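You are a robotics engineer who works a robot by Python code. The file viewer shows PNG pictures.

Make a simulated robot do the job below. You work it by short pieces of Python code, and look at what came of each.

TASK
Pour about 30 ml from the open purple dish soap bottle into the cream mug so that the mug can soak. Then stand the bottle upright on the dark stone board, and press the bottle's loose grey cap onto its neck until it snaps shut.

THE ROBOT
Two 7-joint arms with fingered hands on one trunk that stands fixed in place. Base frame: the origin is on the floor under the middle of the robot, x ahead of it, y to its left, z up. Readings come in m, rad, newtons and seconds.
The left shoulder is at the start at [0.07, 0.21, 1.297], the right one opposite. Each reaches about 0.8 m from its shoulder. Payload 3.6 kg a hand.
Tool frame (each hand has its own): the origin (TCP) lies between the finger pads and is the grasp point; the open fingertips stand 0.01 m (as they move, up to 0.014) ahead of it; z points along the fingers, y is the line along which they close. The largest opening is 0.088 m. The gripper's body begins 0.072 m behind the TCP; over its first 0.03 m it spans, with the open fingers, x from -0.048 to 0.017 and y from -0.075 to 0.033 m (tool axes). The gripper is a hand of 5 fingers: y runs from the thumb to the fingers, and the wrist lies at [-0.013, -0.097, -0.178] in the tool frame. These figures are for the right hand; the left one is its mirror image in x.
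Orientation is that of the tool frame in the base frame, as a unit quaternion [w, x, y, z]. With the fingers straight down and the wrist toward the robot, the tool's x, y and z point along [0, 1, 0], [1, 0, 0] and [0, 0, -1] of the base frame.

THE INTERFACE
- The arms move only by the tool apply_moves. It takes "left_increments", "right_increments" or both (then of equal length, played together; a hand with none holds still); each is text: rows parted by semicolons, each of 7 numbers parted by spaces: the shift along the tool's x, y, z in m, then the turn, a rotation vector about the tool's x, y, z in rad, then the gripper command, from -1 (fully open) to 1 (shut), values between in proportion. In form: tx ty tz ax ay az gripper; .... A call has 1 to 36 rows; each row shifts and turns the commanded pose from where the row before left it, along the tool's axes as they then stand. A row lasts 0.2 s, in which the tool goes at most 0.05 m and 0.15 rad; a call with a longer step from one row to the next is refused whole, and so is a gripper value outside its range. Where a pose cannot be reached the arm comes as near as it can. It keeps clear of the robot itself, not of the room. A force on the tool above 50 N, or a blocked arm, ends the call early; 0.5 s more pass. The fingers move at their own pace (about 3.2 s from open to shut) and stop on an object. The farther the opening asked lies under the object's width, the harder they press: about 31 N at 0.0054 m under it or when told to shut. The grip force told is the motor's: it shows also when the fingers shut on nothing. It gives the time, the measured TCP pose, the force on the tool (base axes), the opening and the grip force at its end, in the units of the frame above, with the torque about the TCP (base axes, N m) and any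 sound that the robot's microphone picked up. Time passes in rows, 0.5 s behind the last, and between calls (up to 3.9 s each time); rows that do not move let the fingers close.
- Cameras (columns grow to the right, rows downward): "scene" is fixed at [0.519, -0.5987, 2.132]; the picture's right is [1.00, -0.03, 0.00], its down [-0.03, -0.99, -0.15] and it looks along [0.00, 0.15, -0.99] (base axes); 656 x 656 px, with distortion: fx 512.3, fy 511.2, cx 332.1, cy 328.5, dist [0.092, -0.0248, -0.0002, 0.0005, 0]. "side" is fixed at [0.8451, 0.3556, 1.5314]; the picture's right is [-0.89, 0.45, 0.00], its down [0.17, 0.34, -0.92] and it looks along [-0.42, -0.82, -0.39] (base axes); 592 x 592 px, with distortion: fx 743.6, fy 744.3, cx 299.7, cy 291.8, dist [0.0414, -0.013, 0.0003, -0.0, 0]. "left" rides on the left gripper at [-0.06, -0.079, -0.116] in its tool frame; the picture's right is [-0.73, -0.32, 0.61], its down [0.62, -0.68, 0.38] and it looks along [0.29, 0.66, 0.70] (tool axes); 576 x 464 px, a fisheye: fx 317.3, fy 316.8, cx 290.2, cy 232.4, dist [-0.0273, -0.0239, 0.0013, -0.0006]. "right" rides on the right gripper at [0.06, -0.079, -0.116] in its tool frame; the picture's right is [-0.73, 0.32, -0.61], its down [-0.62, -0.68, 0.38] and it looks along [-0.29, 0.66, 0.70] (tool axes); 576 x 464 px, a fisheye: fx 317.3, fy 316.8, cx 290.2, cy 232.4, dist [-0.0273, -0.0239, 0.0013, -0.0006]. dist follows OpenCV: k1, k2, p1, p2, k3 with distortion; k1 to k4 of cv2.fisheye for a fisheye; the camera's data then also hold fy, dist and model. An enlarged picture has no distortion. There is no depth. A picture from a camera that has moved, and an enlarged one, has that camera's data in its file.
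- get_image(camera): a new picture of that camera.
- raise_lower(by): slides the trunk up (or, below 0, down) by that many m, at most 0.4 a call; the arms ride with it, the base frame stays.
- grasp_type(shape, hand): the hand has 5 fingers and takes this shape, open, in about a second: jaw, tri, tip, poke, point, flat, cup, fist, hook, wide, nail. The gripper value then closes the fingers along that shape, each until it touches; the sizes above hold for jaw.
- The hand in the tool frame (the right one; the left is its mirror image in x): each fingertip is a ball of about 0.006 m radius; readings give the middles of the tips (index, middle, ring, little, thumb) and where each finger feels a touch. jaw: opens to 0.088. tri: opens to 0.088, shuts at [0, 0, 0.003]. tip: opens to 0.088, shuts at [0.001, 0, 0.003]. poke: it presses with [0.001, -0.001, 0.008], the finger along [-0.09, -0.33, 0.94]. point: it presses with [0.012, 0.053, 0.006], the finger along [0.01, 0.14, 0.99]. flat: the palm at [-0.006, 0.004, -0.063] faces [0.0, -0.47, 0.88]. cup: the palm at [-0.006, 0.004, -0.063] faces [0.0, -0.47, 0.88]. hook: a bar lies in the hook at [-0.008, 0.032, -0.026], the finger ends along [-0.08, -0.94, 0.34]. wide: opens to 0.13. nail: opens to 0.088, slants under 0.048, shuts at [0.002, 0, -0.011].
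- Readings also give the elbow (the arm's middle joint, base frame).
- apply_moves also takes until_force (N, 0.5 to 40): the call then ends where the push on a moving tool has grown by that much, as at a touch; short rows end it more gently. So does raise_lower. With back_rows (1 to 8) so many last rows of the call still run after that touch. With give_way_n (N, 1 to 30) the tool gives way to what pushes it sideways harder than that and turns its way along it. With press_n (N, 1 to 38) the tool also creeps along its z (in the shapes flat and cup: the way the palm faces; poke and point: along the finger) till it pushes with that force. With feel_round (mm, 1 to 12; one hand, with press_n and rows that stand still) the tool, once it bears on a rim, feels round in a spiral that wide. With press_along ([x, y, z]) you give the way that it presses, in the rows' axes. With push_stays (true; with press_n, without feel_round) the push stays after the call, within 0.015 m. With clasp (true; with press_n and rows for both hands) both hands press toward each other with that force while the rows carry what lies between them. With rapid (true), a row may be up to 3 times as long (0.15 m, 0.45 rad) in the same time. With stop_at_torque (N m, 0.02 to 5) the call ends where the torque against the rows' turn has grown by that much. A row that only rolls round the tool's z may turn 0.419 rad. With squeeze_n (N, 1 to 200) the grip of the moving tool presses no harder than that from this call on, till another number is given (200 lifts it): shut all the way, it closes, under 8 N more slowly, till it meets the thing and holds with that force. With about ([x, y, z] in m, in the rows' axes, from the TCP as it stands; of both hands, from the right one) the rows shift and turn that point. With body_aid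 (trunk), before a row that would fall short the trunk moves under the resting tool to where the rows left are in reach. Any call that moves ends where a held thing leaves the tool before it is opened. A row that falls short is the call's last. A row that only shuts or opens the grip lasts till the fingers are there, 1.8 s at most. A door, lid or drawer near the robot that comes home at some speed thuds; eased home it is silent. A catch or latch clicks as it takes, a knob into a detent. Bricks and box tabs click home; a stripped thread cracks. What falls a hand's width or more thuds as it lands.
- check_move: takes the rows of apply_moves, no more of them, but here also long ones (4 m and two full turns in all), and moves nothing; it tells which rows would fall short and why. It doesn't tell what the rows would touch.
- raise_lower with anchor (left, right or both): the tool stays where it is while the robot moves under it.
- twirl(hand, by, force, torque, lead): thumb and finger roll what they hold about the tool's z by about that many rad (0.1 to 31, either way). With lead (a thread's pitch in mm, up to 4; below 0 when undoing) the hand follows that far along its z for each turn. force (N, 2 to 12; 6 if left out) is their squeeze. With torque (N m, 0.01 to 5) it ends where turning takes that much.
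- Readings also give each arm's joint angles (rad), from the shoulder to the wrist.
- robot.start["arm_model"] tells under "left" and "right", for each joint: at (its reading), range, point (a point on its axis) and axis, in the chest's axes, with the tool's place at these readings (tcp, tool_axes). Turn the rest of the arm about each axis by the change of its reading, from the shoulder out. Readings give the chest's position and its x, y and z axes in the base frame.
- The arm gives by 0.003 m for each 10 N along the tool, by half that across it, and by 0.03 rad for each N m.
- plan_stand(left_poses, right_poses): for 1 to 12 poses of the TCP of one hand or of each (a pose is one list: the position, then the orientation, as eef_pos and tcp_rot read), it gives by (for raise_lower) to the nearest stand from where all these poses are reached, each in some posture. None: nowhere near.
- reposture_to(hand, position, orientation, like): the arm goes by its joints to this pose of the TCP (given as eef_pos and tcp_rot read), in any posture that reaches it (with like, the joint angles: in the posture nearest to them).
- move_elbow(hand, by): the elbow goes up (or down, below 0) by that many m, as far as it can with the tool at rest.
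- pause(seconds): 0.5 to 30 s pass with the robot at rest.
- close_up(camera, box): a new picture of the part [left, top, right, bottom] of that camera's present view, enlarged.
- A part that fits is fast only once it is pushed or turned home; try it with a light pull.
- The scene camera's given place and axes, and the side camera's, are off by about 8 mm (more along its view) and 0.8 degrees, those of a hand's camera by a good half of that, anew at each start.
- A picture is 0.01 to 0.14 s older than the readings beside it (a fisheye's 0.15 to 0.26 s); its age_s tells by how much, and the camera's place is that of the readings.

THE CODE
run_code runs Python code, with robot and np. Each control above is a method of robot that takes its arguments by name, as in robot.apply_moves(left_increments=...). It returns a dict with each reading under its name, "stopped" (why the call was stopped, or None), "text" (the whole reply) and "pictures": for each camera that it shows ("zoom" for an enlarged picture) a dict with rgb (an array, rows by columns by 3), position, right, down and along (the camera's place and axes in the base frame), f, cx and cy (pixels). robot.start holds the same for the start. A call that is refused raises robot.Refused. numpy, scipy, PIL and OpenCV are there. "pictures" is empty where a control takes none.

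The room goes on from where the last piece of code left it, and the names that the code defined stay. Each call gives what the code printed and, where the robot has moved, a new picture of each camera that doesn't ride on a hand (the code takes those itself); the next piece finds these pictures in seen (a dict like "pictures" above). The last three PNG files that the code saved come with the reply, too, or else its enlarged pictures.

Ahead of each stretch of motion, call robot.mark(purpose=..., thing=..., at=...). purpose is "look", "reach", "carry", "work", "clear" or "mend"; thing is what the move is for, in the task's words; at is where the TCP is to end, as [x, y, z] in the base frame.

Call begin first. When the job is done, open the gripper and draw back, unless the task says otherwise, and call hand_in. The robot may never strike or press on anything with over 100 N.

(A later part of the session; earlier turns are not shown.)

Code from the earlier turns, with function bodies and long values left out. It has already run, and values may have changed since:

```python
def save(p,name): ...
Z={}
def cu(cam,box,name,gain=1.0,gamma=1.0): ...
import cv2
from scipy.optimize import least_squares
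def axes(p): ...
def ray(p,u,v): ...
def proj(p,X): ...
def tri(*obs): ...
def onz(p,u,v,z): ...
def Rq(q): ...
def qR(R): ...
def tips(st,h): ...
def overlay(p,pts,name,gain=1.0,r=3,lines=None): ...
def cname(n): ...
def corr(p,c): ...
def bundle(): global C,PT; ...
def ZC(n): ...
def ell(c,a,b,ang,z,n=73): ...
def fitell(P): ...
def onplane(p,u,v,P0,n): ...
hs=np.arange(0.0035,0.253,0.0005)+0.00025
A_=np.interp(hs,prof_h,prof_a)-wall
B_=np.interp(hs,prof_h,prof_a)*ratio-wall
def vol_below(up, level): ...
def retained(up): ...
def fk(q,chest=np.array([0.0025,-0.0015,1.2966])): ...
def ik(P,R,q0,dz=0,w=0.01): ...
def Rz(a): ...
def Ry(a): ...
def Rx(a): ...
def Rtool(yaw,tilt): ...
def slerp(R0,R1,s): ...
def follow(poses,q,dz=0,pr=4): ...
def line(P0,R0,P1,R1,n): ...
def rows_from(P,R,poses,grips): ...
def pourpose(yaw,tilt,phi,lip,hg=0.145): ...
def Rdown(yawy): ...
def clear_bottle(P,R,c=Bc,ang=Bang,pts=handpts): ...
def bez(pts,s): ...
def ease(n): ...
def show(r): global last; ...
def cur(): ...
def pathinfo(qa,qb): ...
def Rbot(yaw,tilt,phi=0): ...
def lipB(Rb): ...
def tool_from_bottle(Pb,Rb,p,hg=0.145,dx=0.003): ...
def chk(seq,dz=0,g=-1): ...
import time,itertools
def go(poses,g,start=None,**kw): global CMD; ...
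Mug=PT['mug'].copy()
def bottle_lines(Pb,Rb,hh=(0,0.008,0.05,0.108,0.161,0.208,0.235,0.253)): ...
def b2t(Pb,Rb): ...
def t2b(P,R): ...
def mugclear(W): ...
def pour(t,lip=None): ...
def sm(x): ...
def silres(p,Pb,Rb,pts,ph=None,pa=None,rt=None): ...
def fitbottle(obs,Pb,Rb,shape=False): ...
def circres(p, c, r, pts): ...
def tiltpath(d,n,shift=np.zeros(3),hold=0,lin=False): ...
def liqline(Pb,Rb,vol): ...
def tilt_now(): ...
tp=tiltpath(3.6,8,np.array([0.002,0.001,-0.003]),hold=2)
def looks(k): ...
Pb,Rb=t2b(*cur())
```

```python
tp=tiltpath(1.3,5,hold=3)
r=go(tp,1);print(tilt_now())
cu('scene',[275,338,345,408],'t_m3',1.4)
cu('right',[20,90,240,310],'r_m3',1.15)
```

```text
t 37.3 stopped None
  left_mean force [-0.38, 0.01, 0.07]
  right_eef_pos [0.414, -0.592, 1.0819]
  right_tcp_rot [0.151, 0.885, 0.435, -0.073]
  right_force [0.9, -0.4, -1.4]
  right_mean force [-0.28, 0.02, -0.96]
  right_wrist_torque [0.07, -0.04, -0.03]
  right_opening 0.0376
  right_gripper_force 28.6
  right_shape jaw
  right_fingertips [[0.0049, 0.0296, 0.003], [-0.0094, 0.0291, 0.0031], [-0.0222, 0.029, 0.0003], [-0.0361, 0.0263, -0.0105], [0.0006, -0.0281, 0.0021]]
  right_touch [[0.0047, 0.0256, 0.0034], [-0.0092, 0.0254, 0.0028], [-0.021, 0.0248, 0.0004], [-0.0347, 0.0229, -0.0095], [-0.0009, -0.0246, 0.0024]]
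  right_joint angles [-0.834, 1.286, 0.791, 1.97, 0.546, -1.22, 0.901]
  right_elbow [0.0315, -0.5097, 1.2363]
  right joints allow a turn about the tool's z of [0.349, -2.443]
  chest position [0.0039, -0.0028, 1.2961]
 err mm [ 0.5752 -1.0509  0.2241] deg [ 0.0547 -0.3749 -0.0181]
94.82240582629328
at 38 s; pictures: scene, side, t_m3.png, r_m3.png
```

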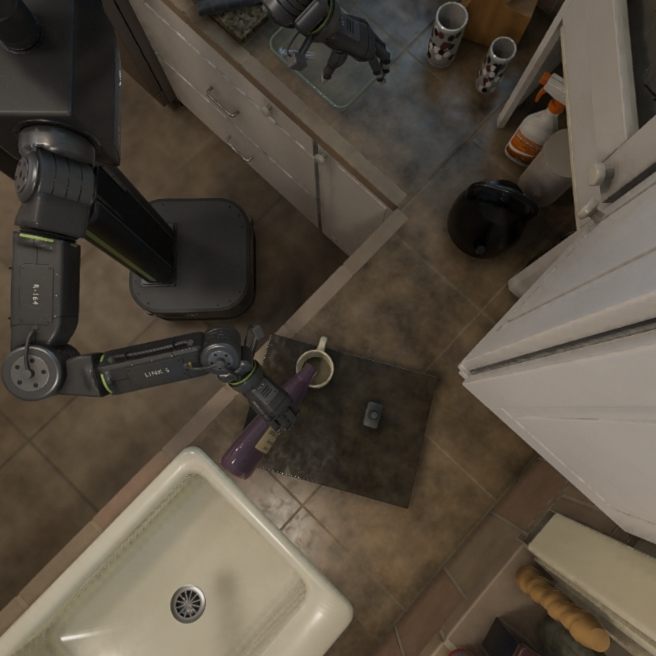

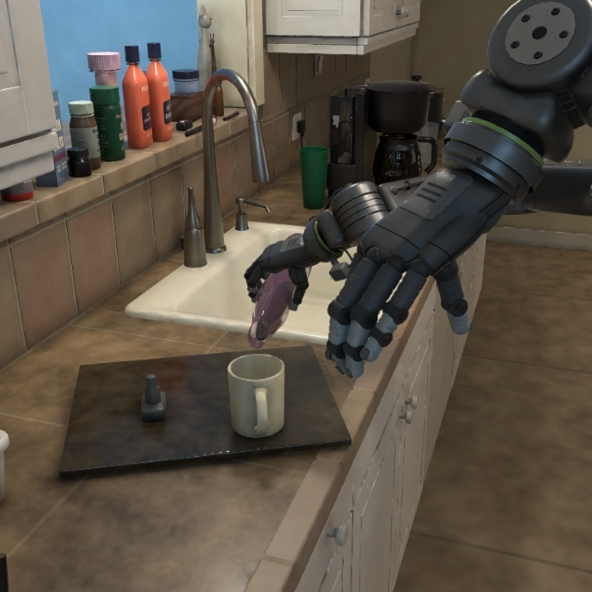

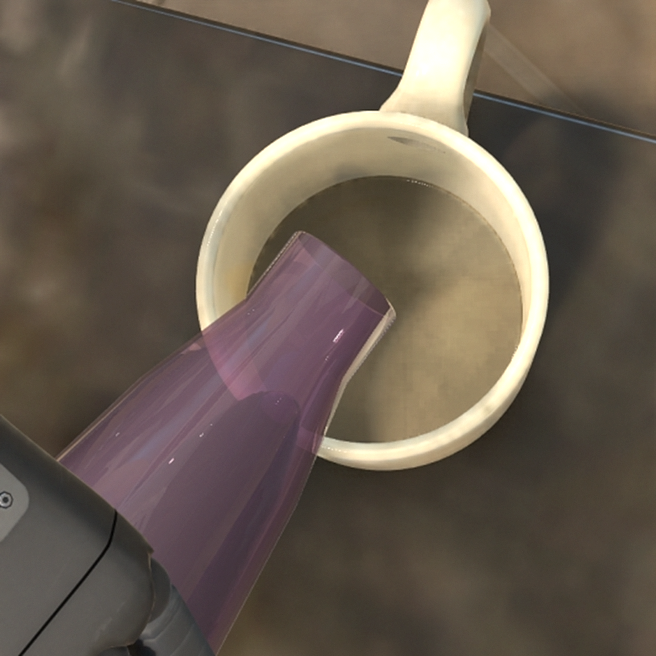

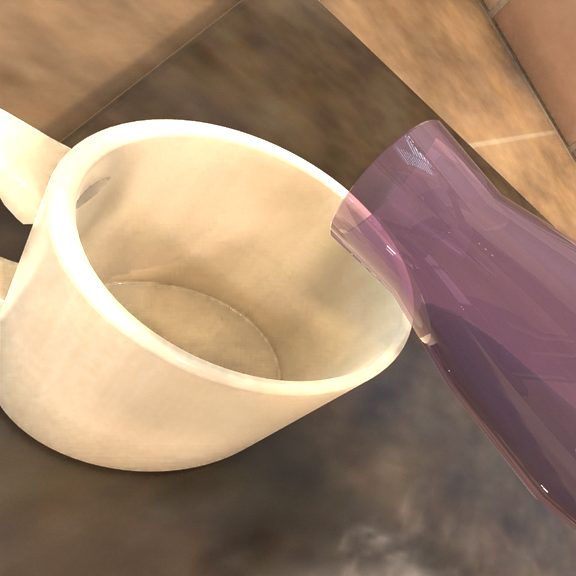

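```python
tp=tiltpath(1.0,5,hold=3)
r=go(tp,1);print(tilt_now())
cu('scene',[275,338,345,408],'t_m4',1.4)
cu('right',[20,90,240,310],'r_m4',1.15)
```

```text
t 44.2 stopped None
  left_mean force [-0.01, -0.48, 0.07]
  right_eef_pos [0.414, -0.5916, 1.0835]
  right_tcp_rot [0.153, 0.883, 0.436, -0.08]
  right_force [-0.3, -0.1, -0.7]
  right_mean force [-0.13, 0.02, -1.26]
  right_wrist_torque [0.07, -0.04, 0.02]
  right_opening 0.0376
  right_gripper_force 28.7
  right_shape jaw
  right_fingertips [[0.0049, 0.0296, 0.003], [-0.0094, 0.0291, 0.0031], [-0.0231, 0.0284, -0.0003], [-0.0352, 0.0262, -0.0111], [0.0007, -0.0282, 0.0019]]
  right_touch [[0.0047, 0.0265, 0.0025], [-0.0086, 0.0257, 0.0024], [-0.0216, 0.0249, 0.0003], [-0.0349, 0.0235, -0.0098], [0.001, -0.0249, 0.0027]]
  right_joint angles [-0.833, 1.295, 0.791, 1.969, 0.543, -1.23, 0.899]
  right_elbow [0.042, -0.5112, 1.2409]
  right joints allow a turn about the tool's z of [0.349, -1.92]
  chest position [0.0039, -0.0028, 1.2961]
 err mm [-0.3438 -0.0458 -0.2192] deg [0.2145 0.0342 0.0953]
95.67401401628078
at 44 s; pictures: scene, side, t_m4.png, r_m4.png
```

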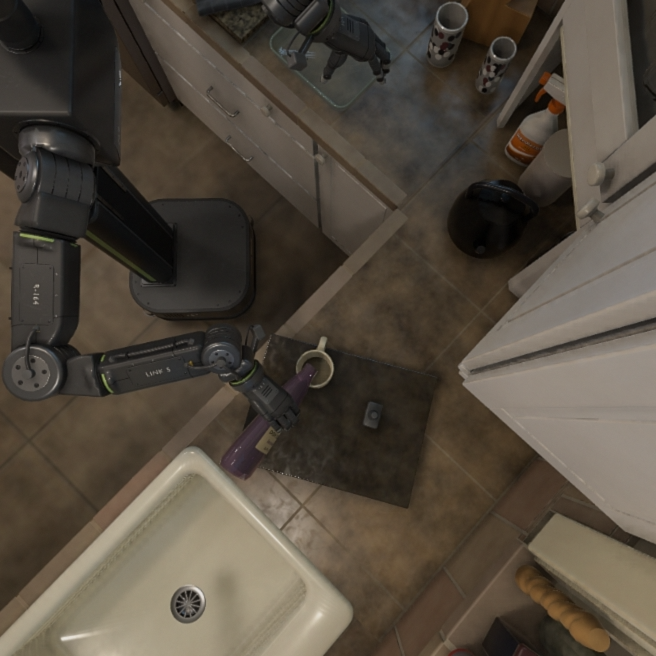

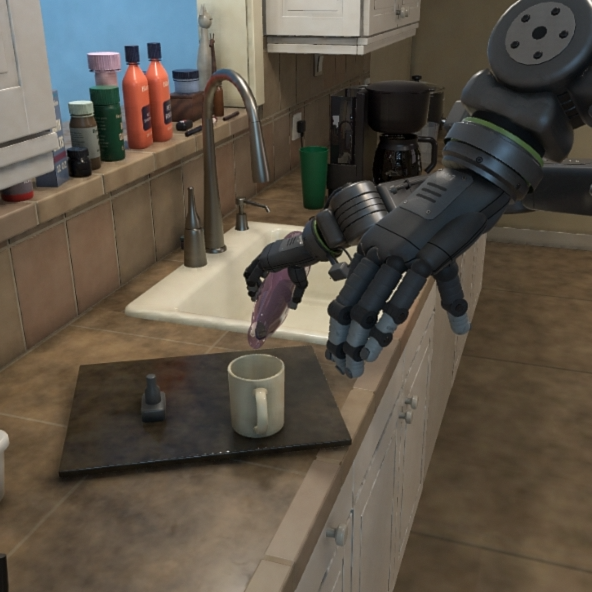

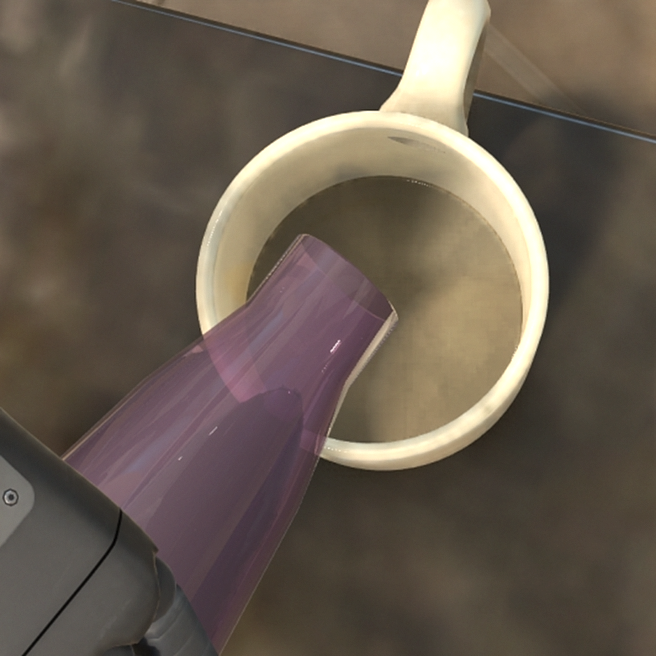

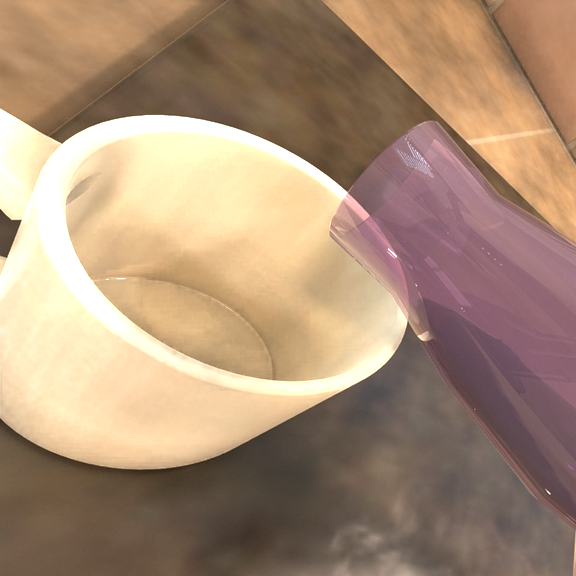

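```python
def step(d,k,hold=3):
    tp=tiltpath(d,5,hold=hold)
    P,R=cur();r=robot.apply_moves(right_increments=rows_from(P,R,tp,1))
    global last;last=r
    print(r['t'],r['stopped'],tilt_now(),r['right_mean force'],r['right_joint angles'],[l for l in r['text'].split('\n') if not l.startswith(('left','right','t:','chest','trunk'))])
    cu('scene',[275,338,345,408],f't_m{k}',1.4)
    cu('right',[20,90,240,310],f'r_m{k}',1.1)
step(1.1,5)
```

```text
45.9 None 97.05665768923986 [-0.3, -0.04, -0.96] [-0.833, 1.311, 0.787, 1.972, 0.539, -1.253, 0.895] []
at 46 s; pictures: scene, side, t_m5.png, r_m5.png
```

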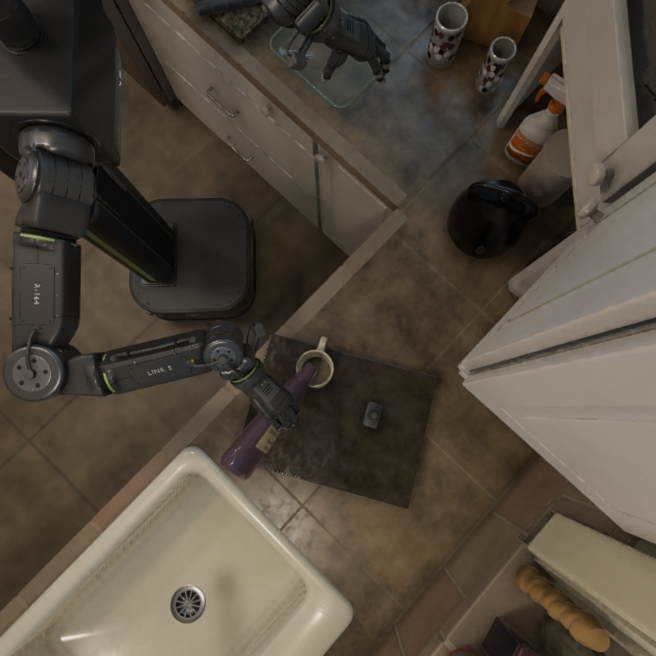

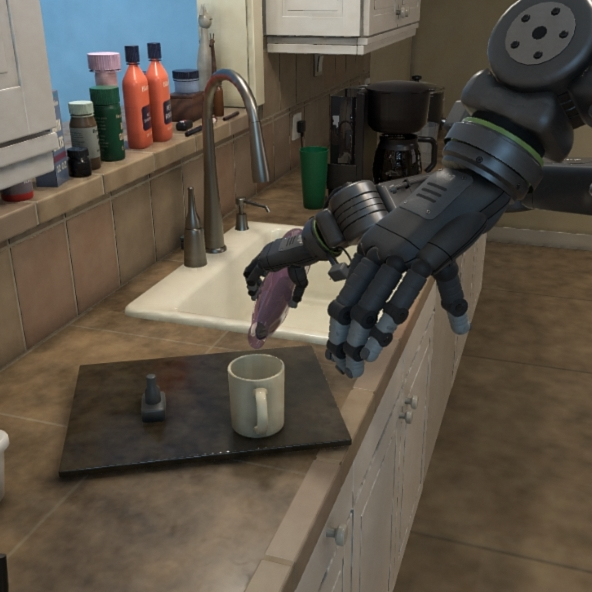

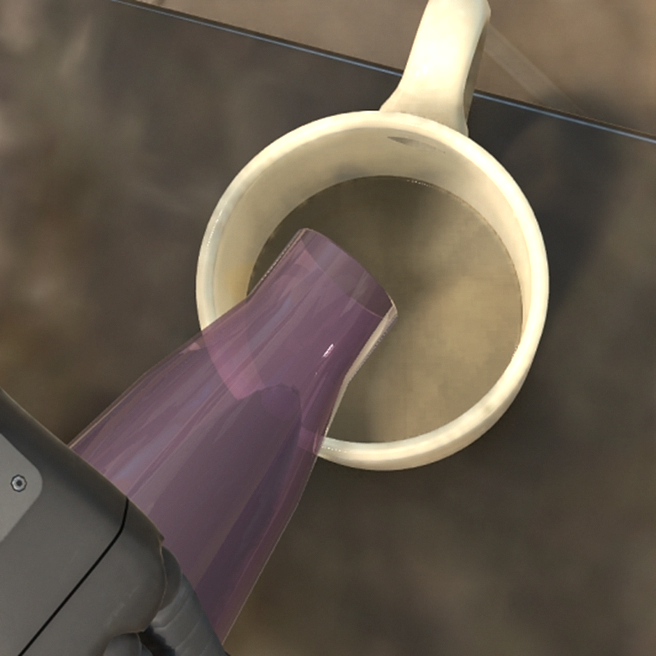

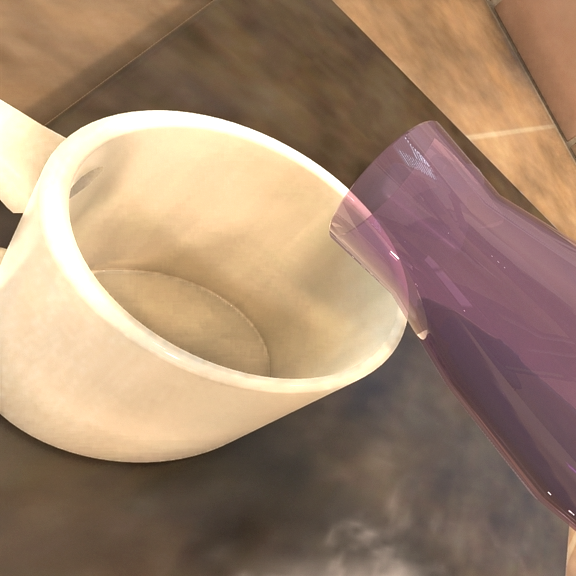

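```python
cu('side',[215,305,305,395],'s_n5',1.3)
cu('right',[20,110,150,240],'r_z5',1.0)
cu('right',[100,110,340,350],'r_l5',1.5)
Pb,Rb=t2b(*cur())
overlay(ZC('r_l5'),None,'r_l5',1.6,lines=[liqline(Pb,Rb,v) for v in (25,50)])
```

```text
at 46 s; pictures: s_n5.png, r_z5.png, r_l5.png
```

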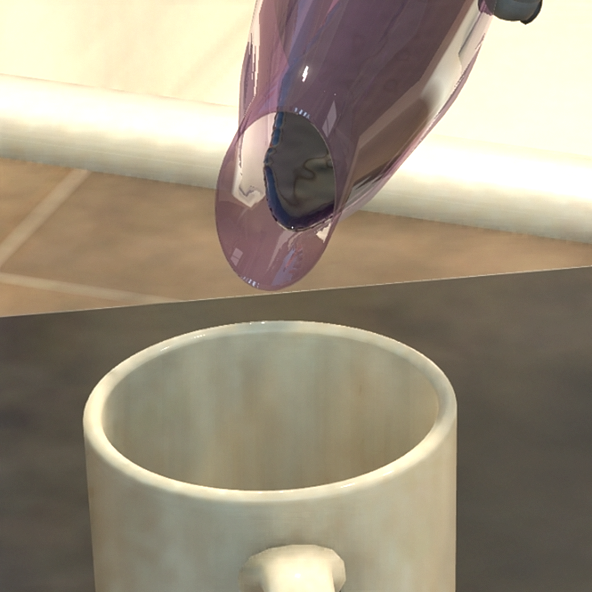

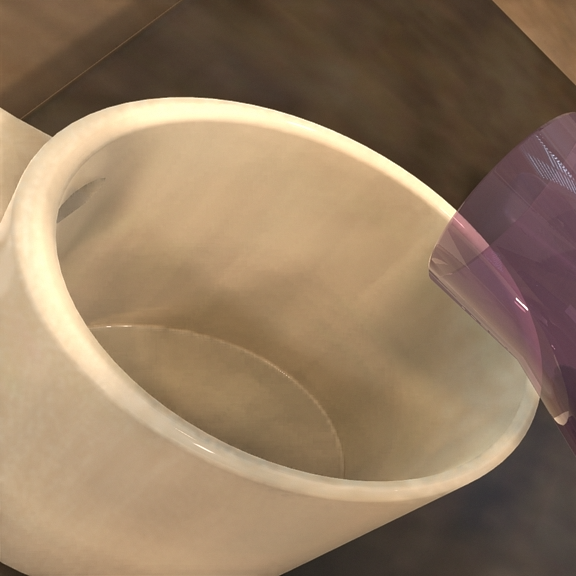

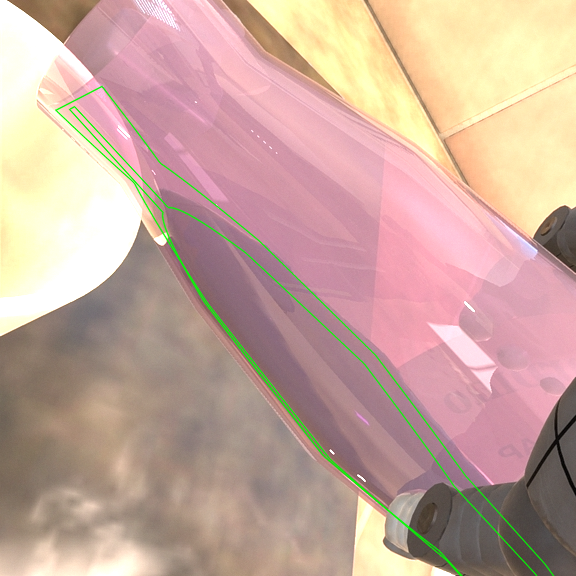

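```python
step(0.8,6)
cu('side',[215,305,305,395],'s_n6',1.3)
```

```text
47.6 None 98.00928676050528 [0.12, -0.23, -1.38] [-0.833, 1.319, 0.784, 1.974, 0.534, -1.265, 0.895] []
at 48 s; pictures: scene, side, t_m6.png, r_m6.png, s_n6.png
```

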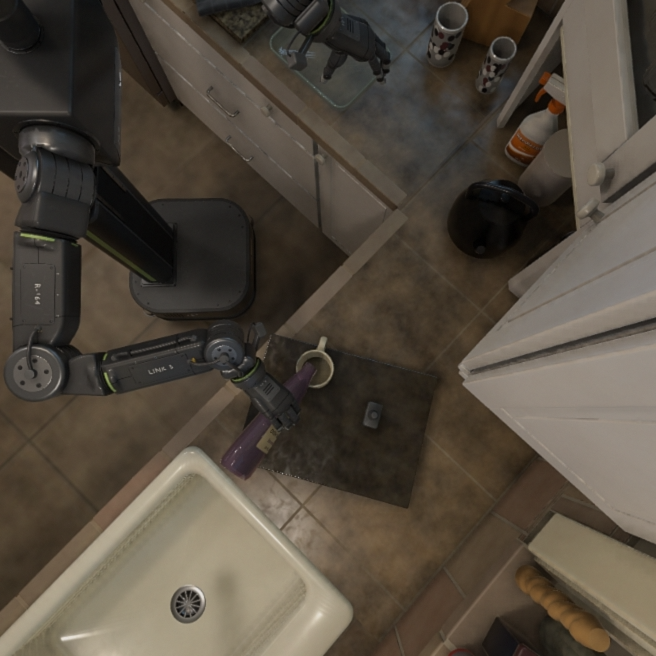

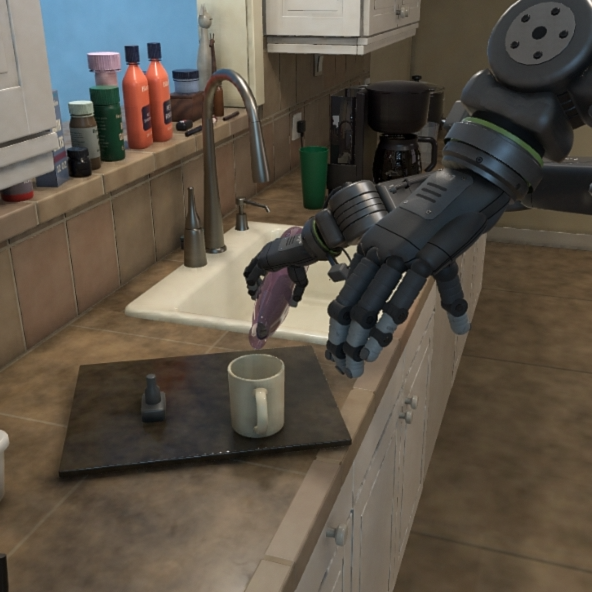

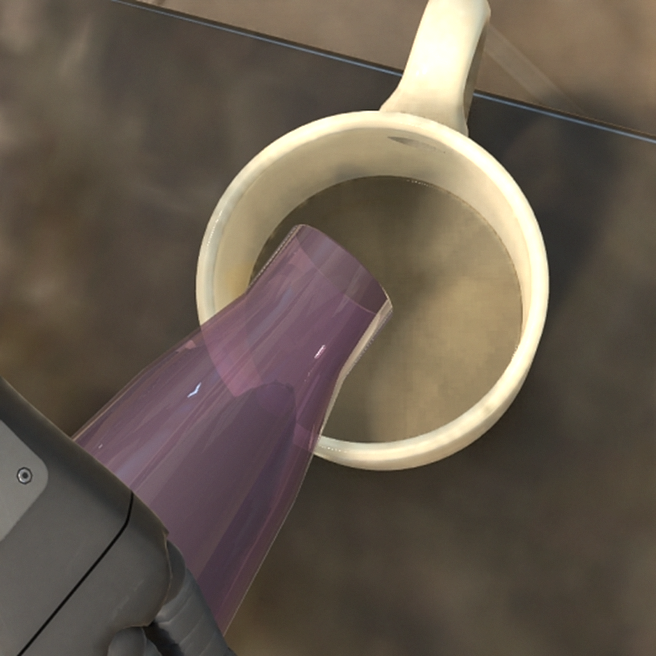

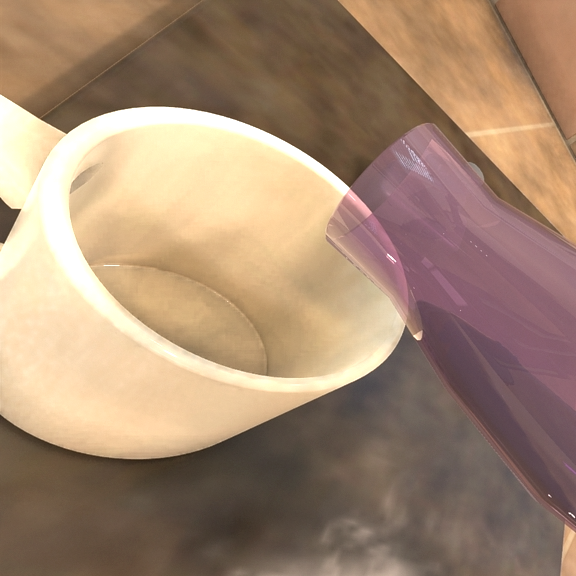

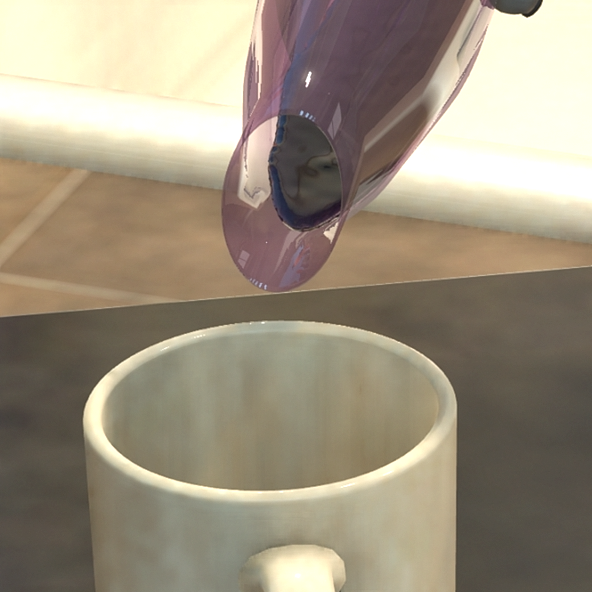

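```python
step(1.2,7)
cu('side',[215,305,305,395],'s_n7',1.3)
```

```text
49.3 None 98.90300731177388 [-0.05, -0.22, -1.48] [-0.833, 1.33, 0.78, 1.977, 0.525, -1.278, 0.901] []
at 49 s; pictures: scene, side, t_m7.png, r_m7.png, s_n7.png
```

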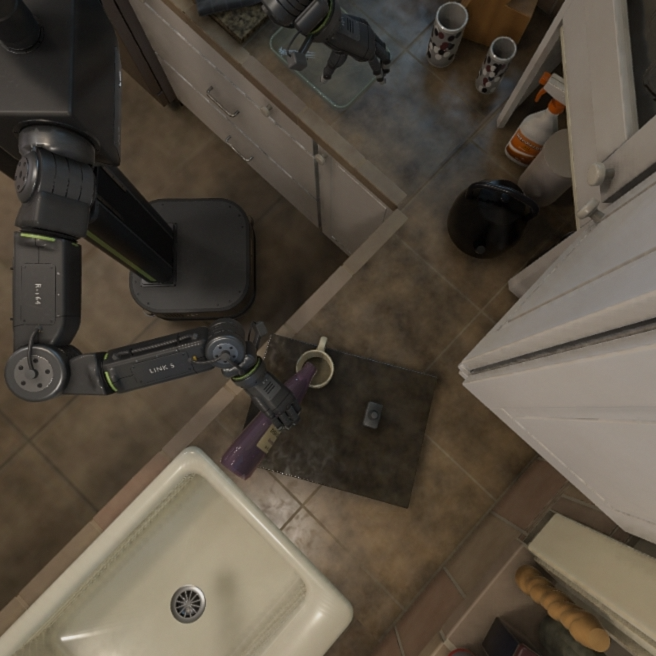

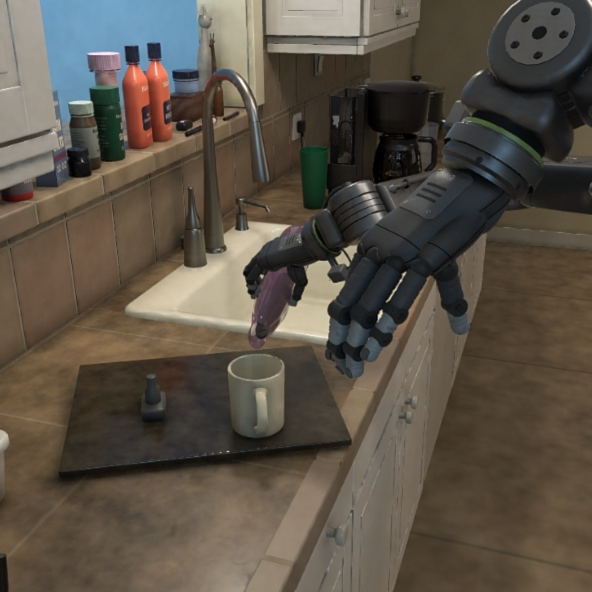

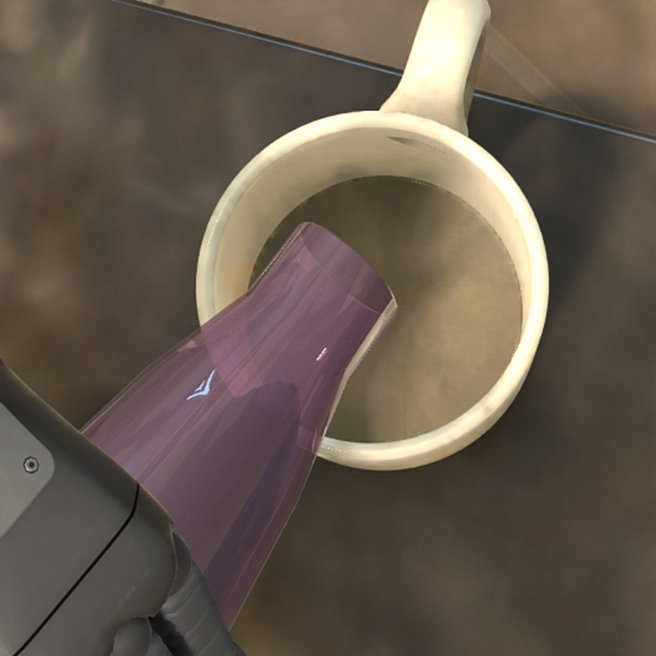

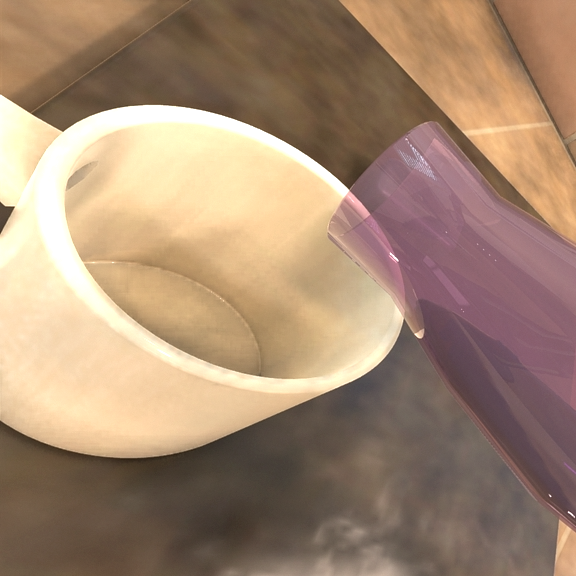

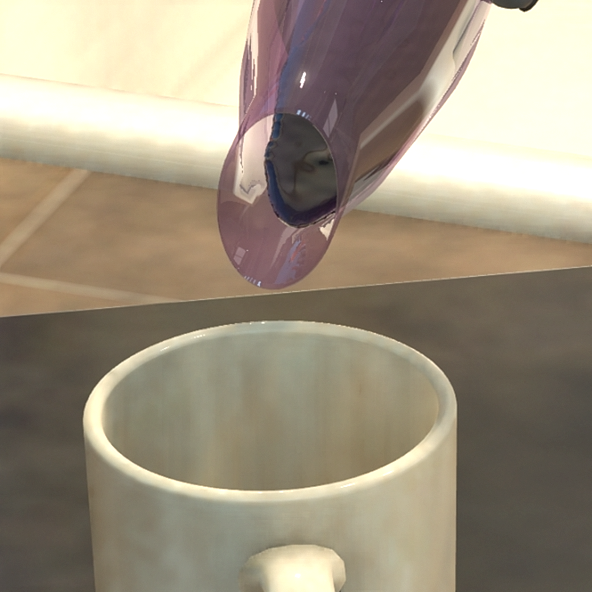

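```python
for am in (0.0225,0.016,0.011,0.006,0.0):
    out=[]
    for t in range(94,122,2):
        up=np.array([-np.sin(np.radians(t))*np.cos(0.15),-np.sin(np.radians(t))*np.sin(0.15),np.cos(np.radians(t))])
        out.append((t,round(vol_below(up,0.253*up[2]-am*np.sin(np.radians(t))))))
    print(am,out)
print(chk(tiltpath(20,20,lin=True),g=1))
cu('side',[215,205,365,355],'s_all7',1.3)
Pb,Rb=t2b(*cur())
overlay(ZC('s_all7'),None,'s_all7',1.6,lines=bottle_lines(Pb,Rb,(0.008,0.161,0.253)))
cu('right',[100,110,400,410],'r_l7',1.5)
overlay(ZC('r_l7'),None,'o2',1.6,lines=[liqline(Pb,Rb,v) for v in (50,80)])
```

```text
0.0225 [(94, 75), (96, 39), (98, 14), (100, 5), (102, 1), (104, 0), (106, 0), (108, 0), (110, 0), (112, 0), (114, 0), (116, 0), (118, 0), (120, 0)]
0.016 [(94, 132), (96, 88), (98, 50), (100, 25), (102, 14), (104, 8), (106, 4), (108, 1), (110, 1), (112, 0), (114, 0), (116, 0), (118, 0), (120, 0)]
0.011 [(94, 182), (96, 133), (98, 90), (100, 54), (102, 33), (104, 22), (106, 14), (108, 9), (110, 6), (112, 4), (114, 2), (116, 2), (118, 1), (120, 1)]
0.006 [(94, 235), (96, 183), (98, 135), (100, 93), (102, 61), (104, 42), (106, 30), (108, 22), (110, 16), (112, 11), (114, 8), (116, 6), (118, 5), (120, 4)]
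0.0 [(94, 302), (96, 248), (98, 196), (100, 148), (102, 106), (104, 75), (106, 56), (108, 43), (110, 34), (112, 26), (114, 21), (116, 16), (118, 13), (120, 10)]
every row is in reach
at 49 s; pictures: scene, side, s_all7.png, r_l7.png, o2.png
```

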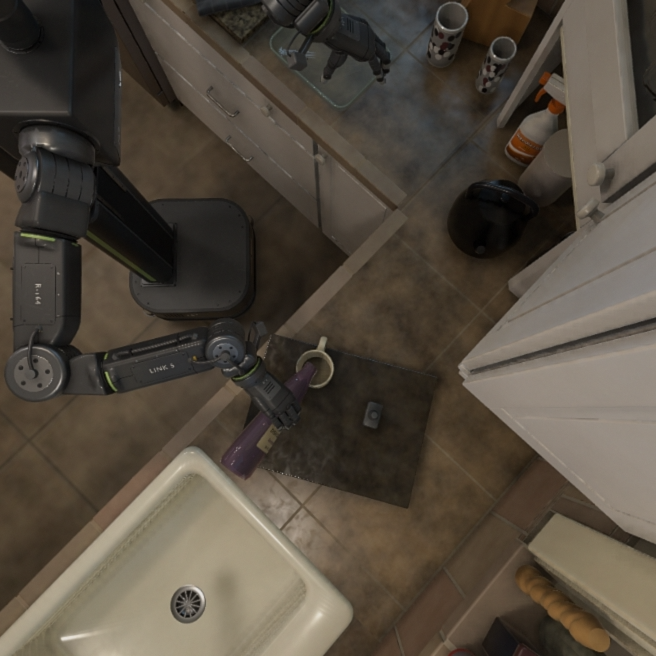

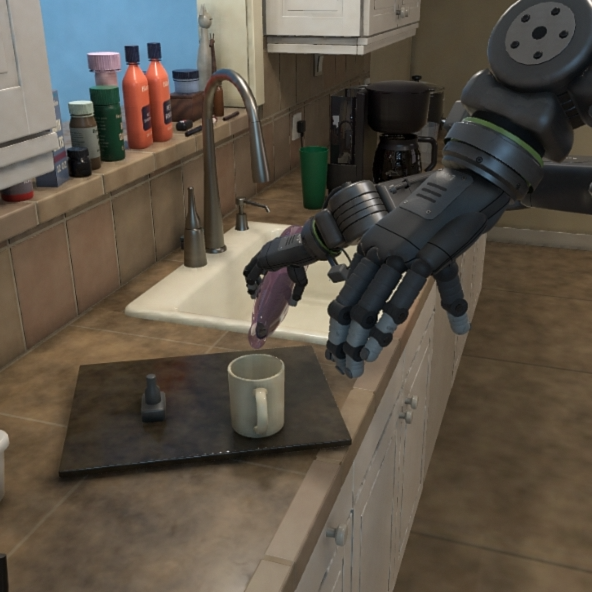

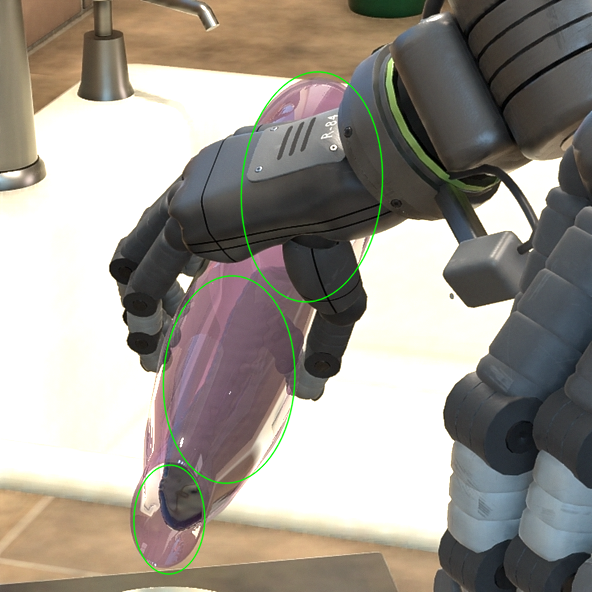

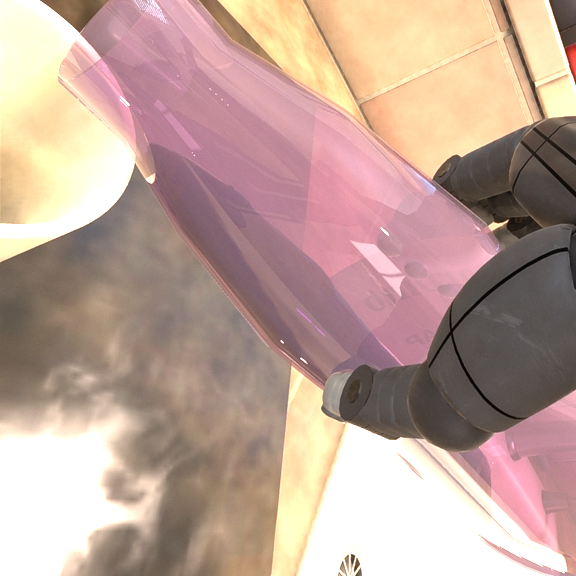

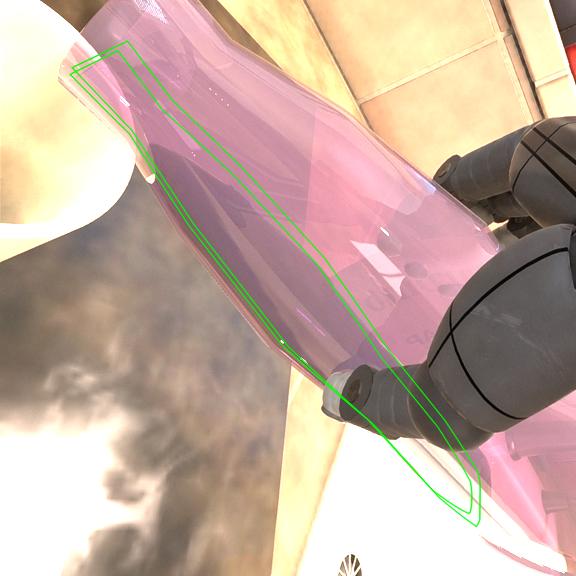

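```python
step(1.2,8)
cu('side',[215,305,305,395],'s_n8',1.3)
```

```text
51.0 None 100.31064187983885 [0.18, 0.21, -1.44] [-0.833, 1.347, 0.775, 1.977, 0.524, -1.299, 0.897] []
at 51 s; pictures: scene, side, t_m8.png, r_m8.png, s_n8.png
```

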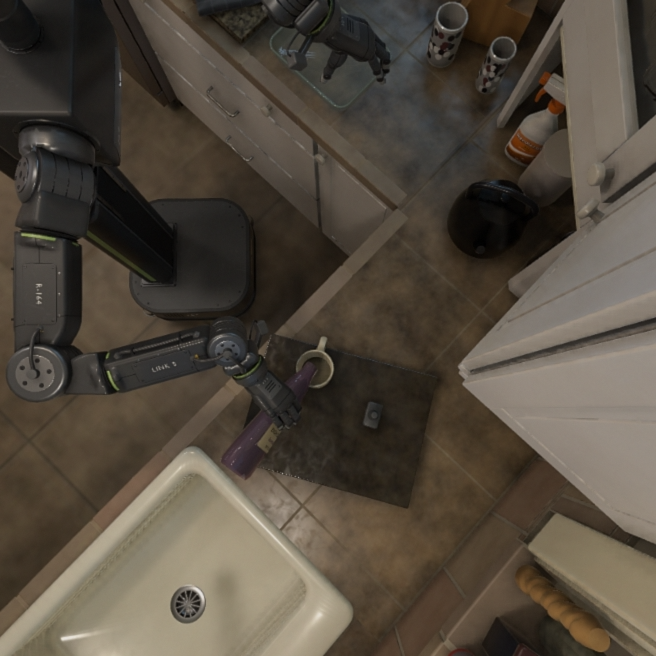

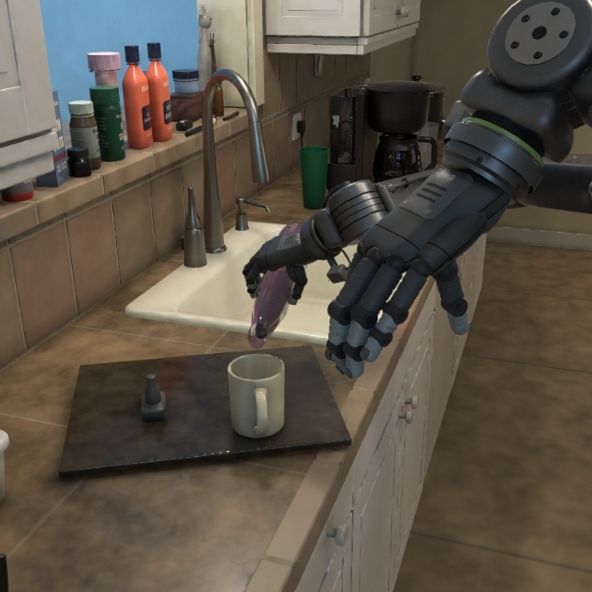

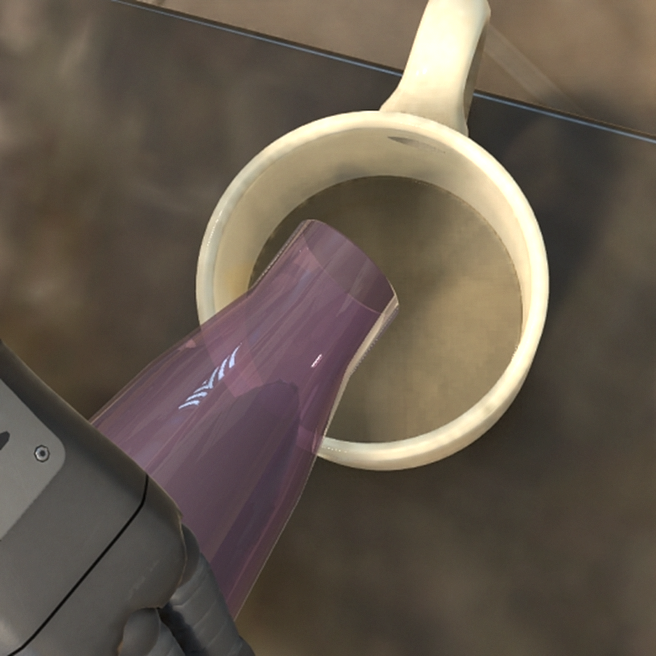

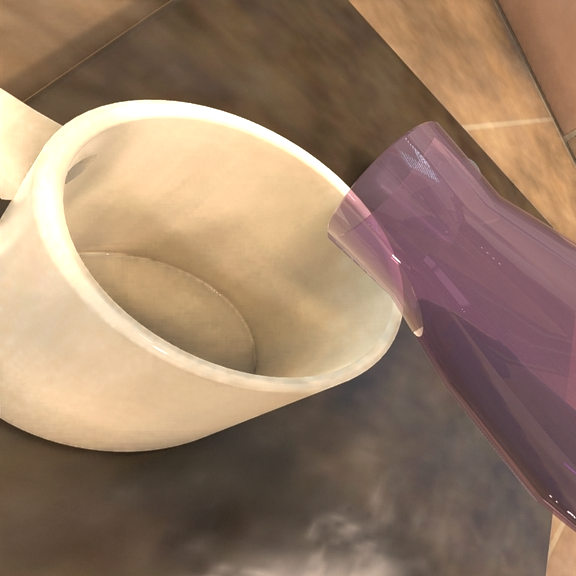

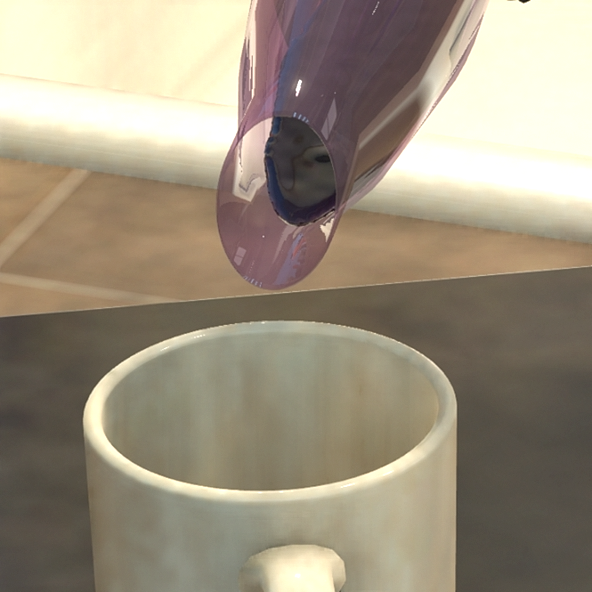

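```python
step(1.5,9)
cu('side',[215,305,305,395],'s_n9',1.3)
```

```text
52.8 None 101.88061062191669 [0.12, 0.31, -1.24] [-0.836, 1.358, 0.77, 1.986, 0.506, -1.319, 0.901] []
at 54 s; pictures: scene, side, t_m9.png, r_m9.png, s_n9.png
```

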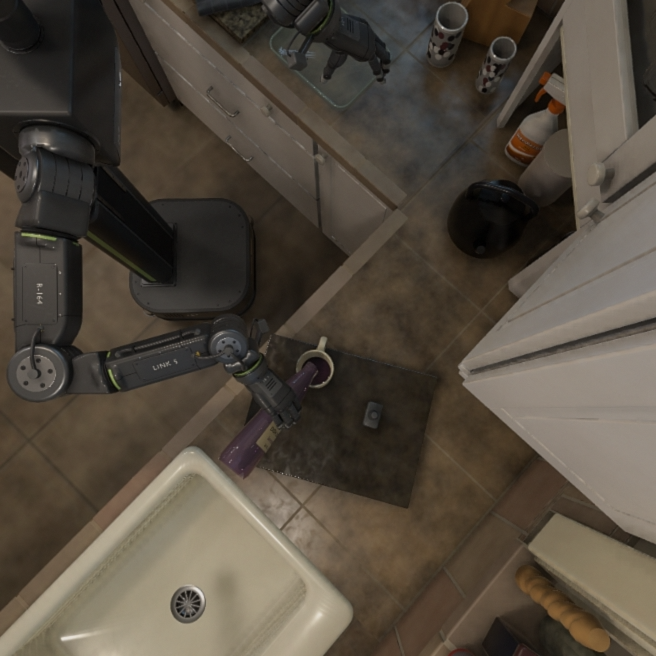

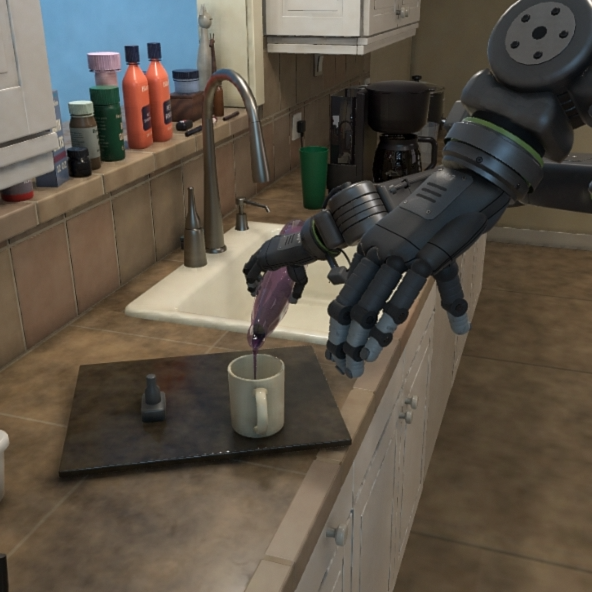

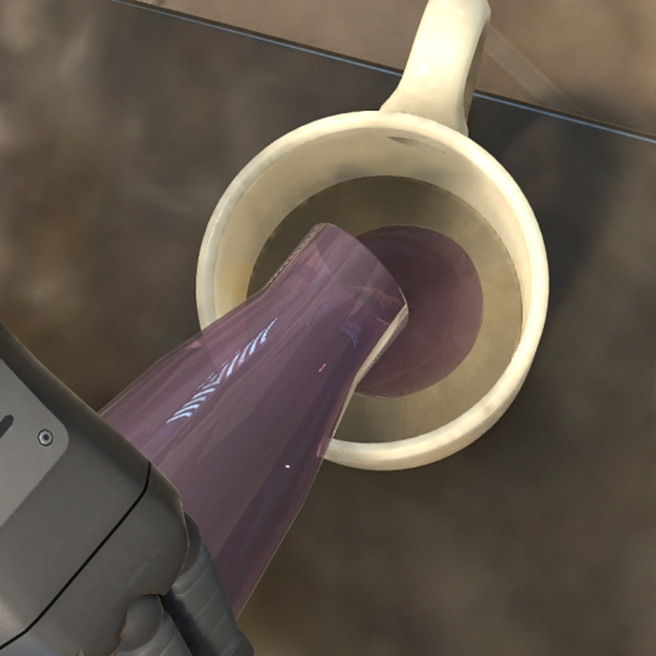

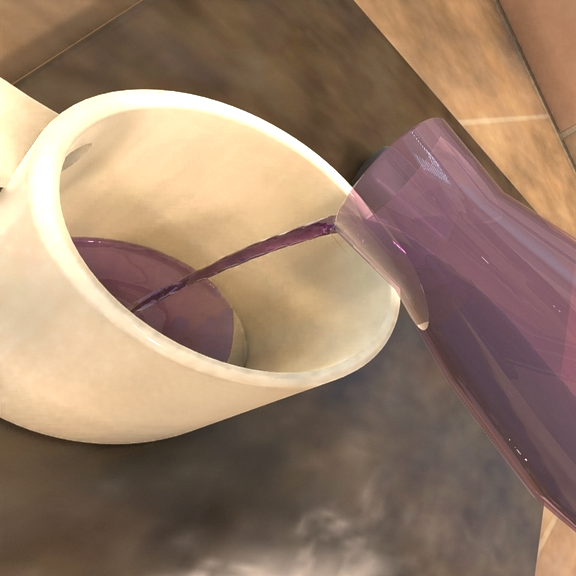

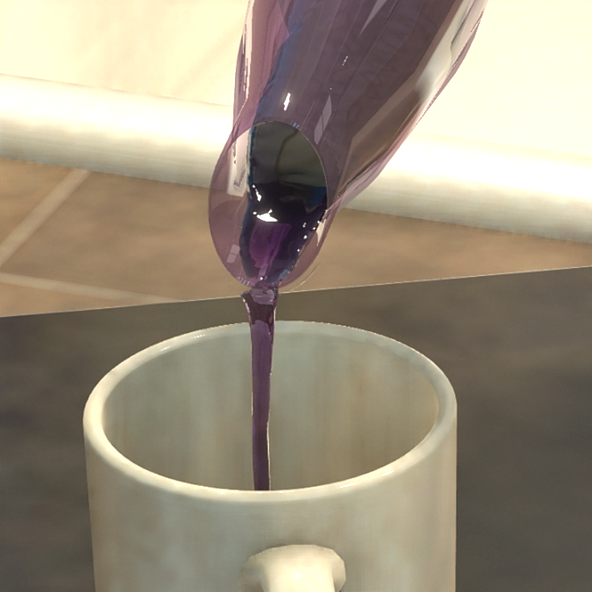

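```python
back=tiltpath(-14,4,np.array([0,0,0.004]),lin=True);P,R=cur();backrows=rows_from(P,R,back,1)
did=False
try:
    rm=ZC('r_m9')
    rim=[(30,205),(42,150),(75,108),(140,89),(220,103),(290,135),(345,180)]
    rin=[(59,195),(72,245),(110,293),(160,334),(220,361),(290,373),(350,360),(385,325)]
    s=least_squares(lambda x:np.r_[circres(rm,Mug+x[:3]-[0,0,0.001],0.0402,rim),circres(rm,Mug+x[:3]-[0,0,0.001],0.036,rin),x[:3]/0.005],np.zeros(3));Mh=Mug+s.x
    pts=[(95,238),(120,241),(150,249),(175,260)]
    zs=np.arange(-0.004,0.03,0.0002);cols=[]
    for u,v in pts:
        z=least_squares(lambda x:circres(rm,np.r_[Mh[:2],x[0]],0.034,[(u,v)]),[0.945]).x[0]
        X=onz(rm,u,v,z);cols.append(np.round(proj(rm,X+np.outer(zs,[0,0,1]))).astype(int))
    def level(p):
        a=cv2.blur(np.asarray(p['rgb']),(3,3)).astype(float);m=(a[...,2]-a[...,1])/(a[...,0]+1)>-0.08
        hh=[zs[np.where(m[c[:,1],c[:,0]])[0].max()] for c in cols]
        return (np.median(hh)+0.0013)*np.pi*0.0343**2*1e6
    log=[]
    for i in range(10):
        z=robot.close_up(camera='right',box=[20,90,240,310]);p=z['pictures']['zoom'];Vv=level(p);log.append((time.time(),Vv))
        d=log[-1][1]-log[-2][1] if i else 2.0
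        if Vv+2*max(d,0)>=28.5: did=True;break
        if i>=3 and log[-1][1]-log[-4][1]<0.8: break
    else: did=True
except Exception as ex:
    print('error',ex);did=True
if did:
    r=robot.apply_moves(right_increments=backrows);show(r)
print(did,[(round(t-log[0][0],2),round(v,1)) for t,v in log],s.x,tilt_now())
save(p,'r_last.png');Z['r_last']=p
cu('side',[215,305,305,395],'s_n10',1.3)
cu('right',[20,90,240,310],'r_m10',1.1)
```

```text
t 60.0 stopped None
  right_eef_pos [0.4118, -0.5941, 1.0722]
  right_tcp_rot [0.124, 0.893, 0.433, -0.022]
  right_force [0.0, 0.5, -1.2]
  right_wrist_torque [0.03, -0.04, 0.04]
  right_opening 0.0372
  right_gripper_force 29.2
  right_shape jaw
  right_fingertips [[0.0049, 0.0296, 0.003], [-0.0086, 0.0291, 0.0033], [-0.0234, 0.0293, -0.0009], [-0.0355, 0.027, -0.0094], [-0.0016, -0.0283, 0.0015]]
  right_touch [[0.0044, 0.0266, 0.0037], [-0.0092, 0.0258, 0.0029], [-0.023, 0.0246, -0.0008], [-0.0356, 0.0237, -0.0098], [-0.0014, -0.0249, 0.0023]]
  right_joint angles [-0.833, 1.222, 0.813, 1.944, 0.599, -1.121, 0.89]
  right_elbow [0.0225, -0.5063, 1.2264]
  right joints allow a turn about the tool's z of [0.524, -2.443]
  chest position [0.0037, -0.0029, 1.296]
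True [(0.0, np.float64(34.4))] [-0.0036  0.0014 -0.0005] 88.14764122854145
at 61 s; pictures: scene, side, r_last.png, s_n10.png, r_m10.png
```

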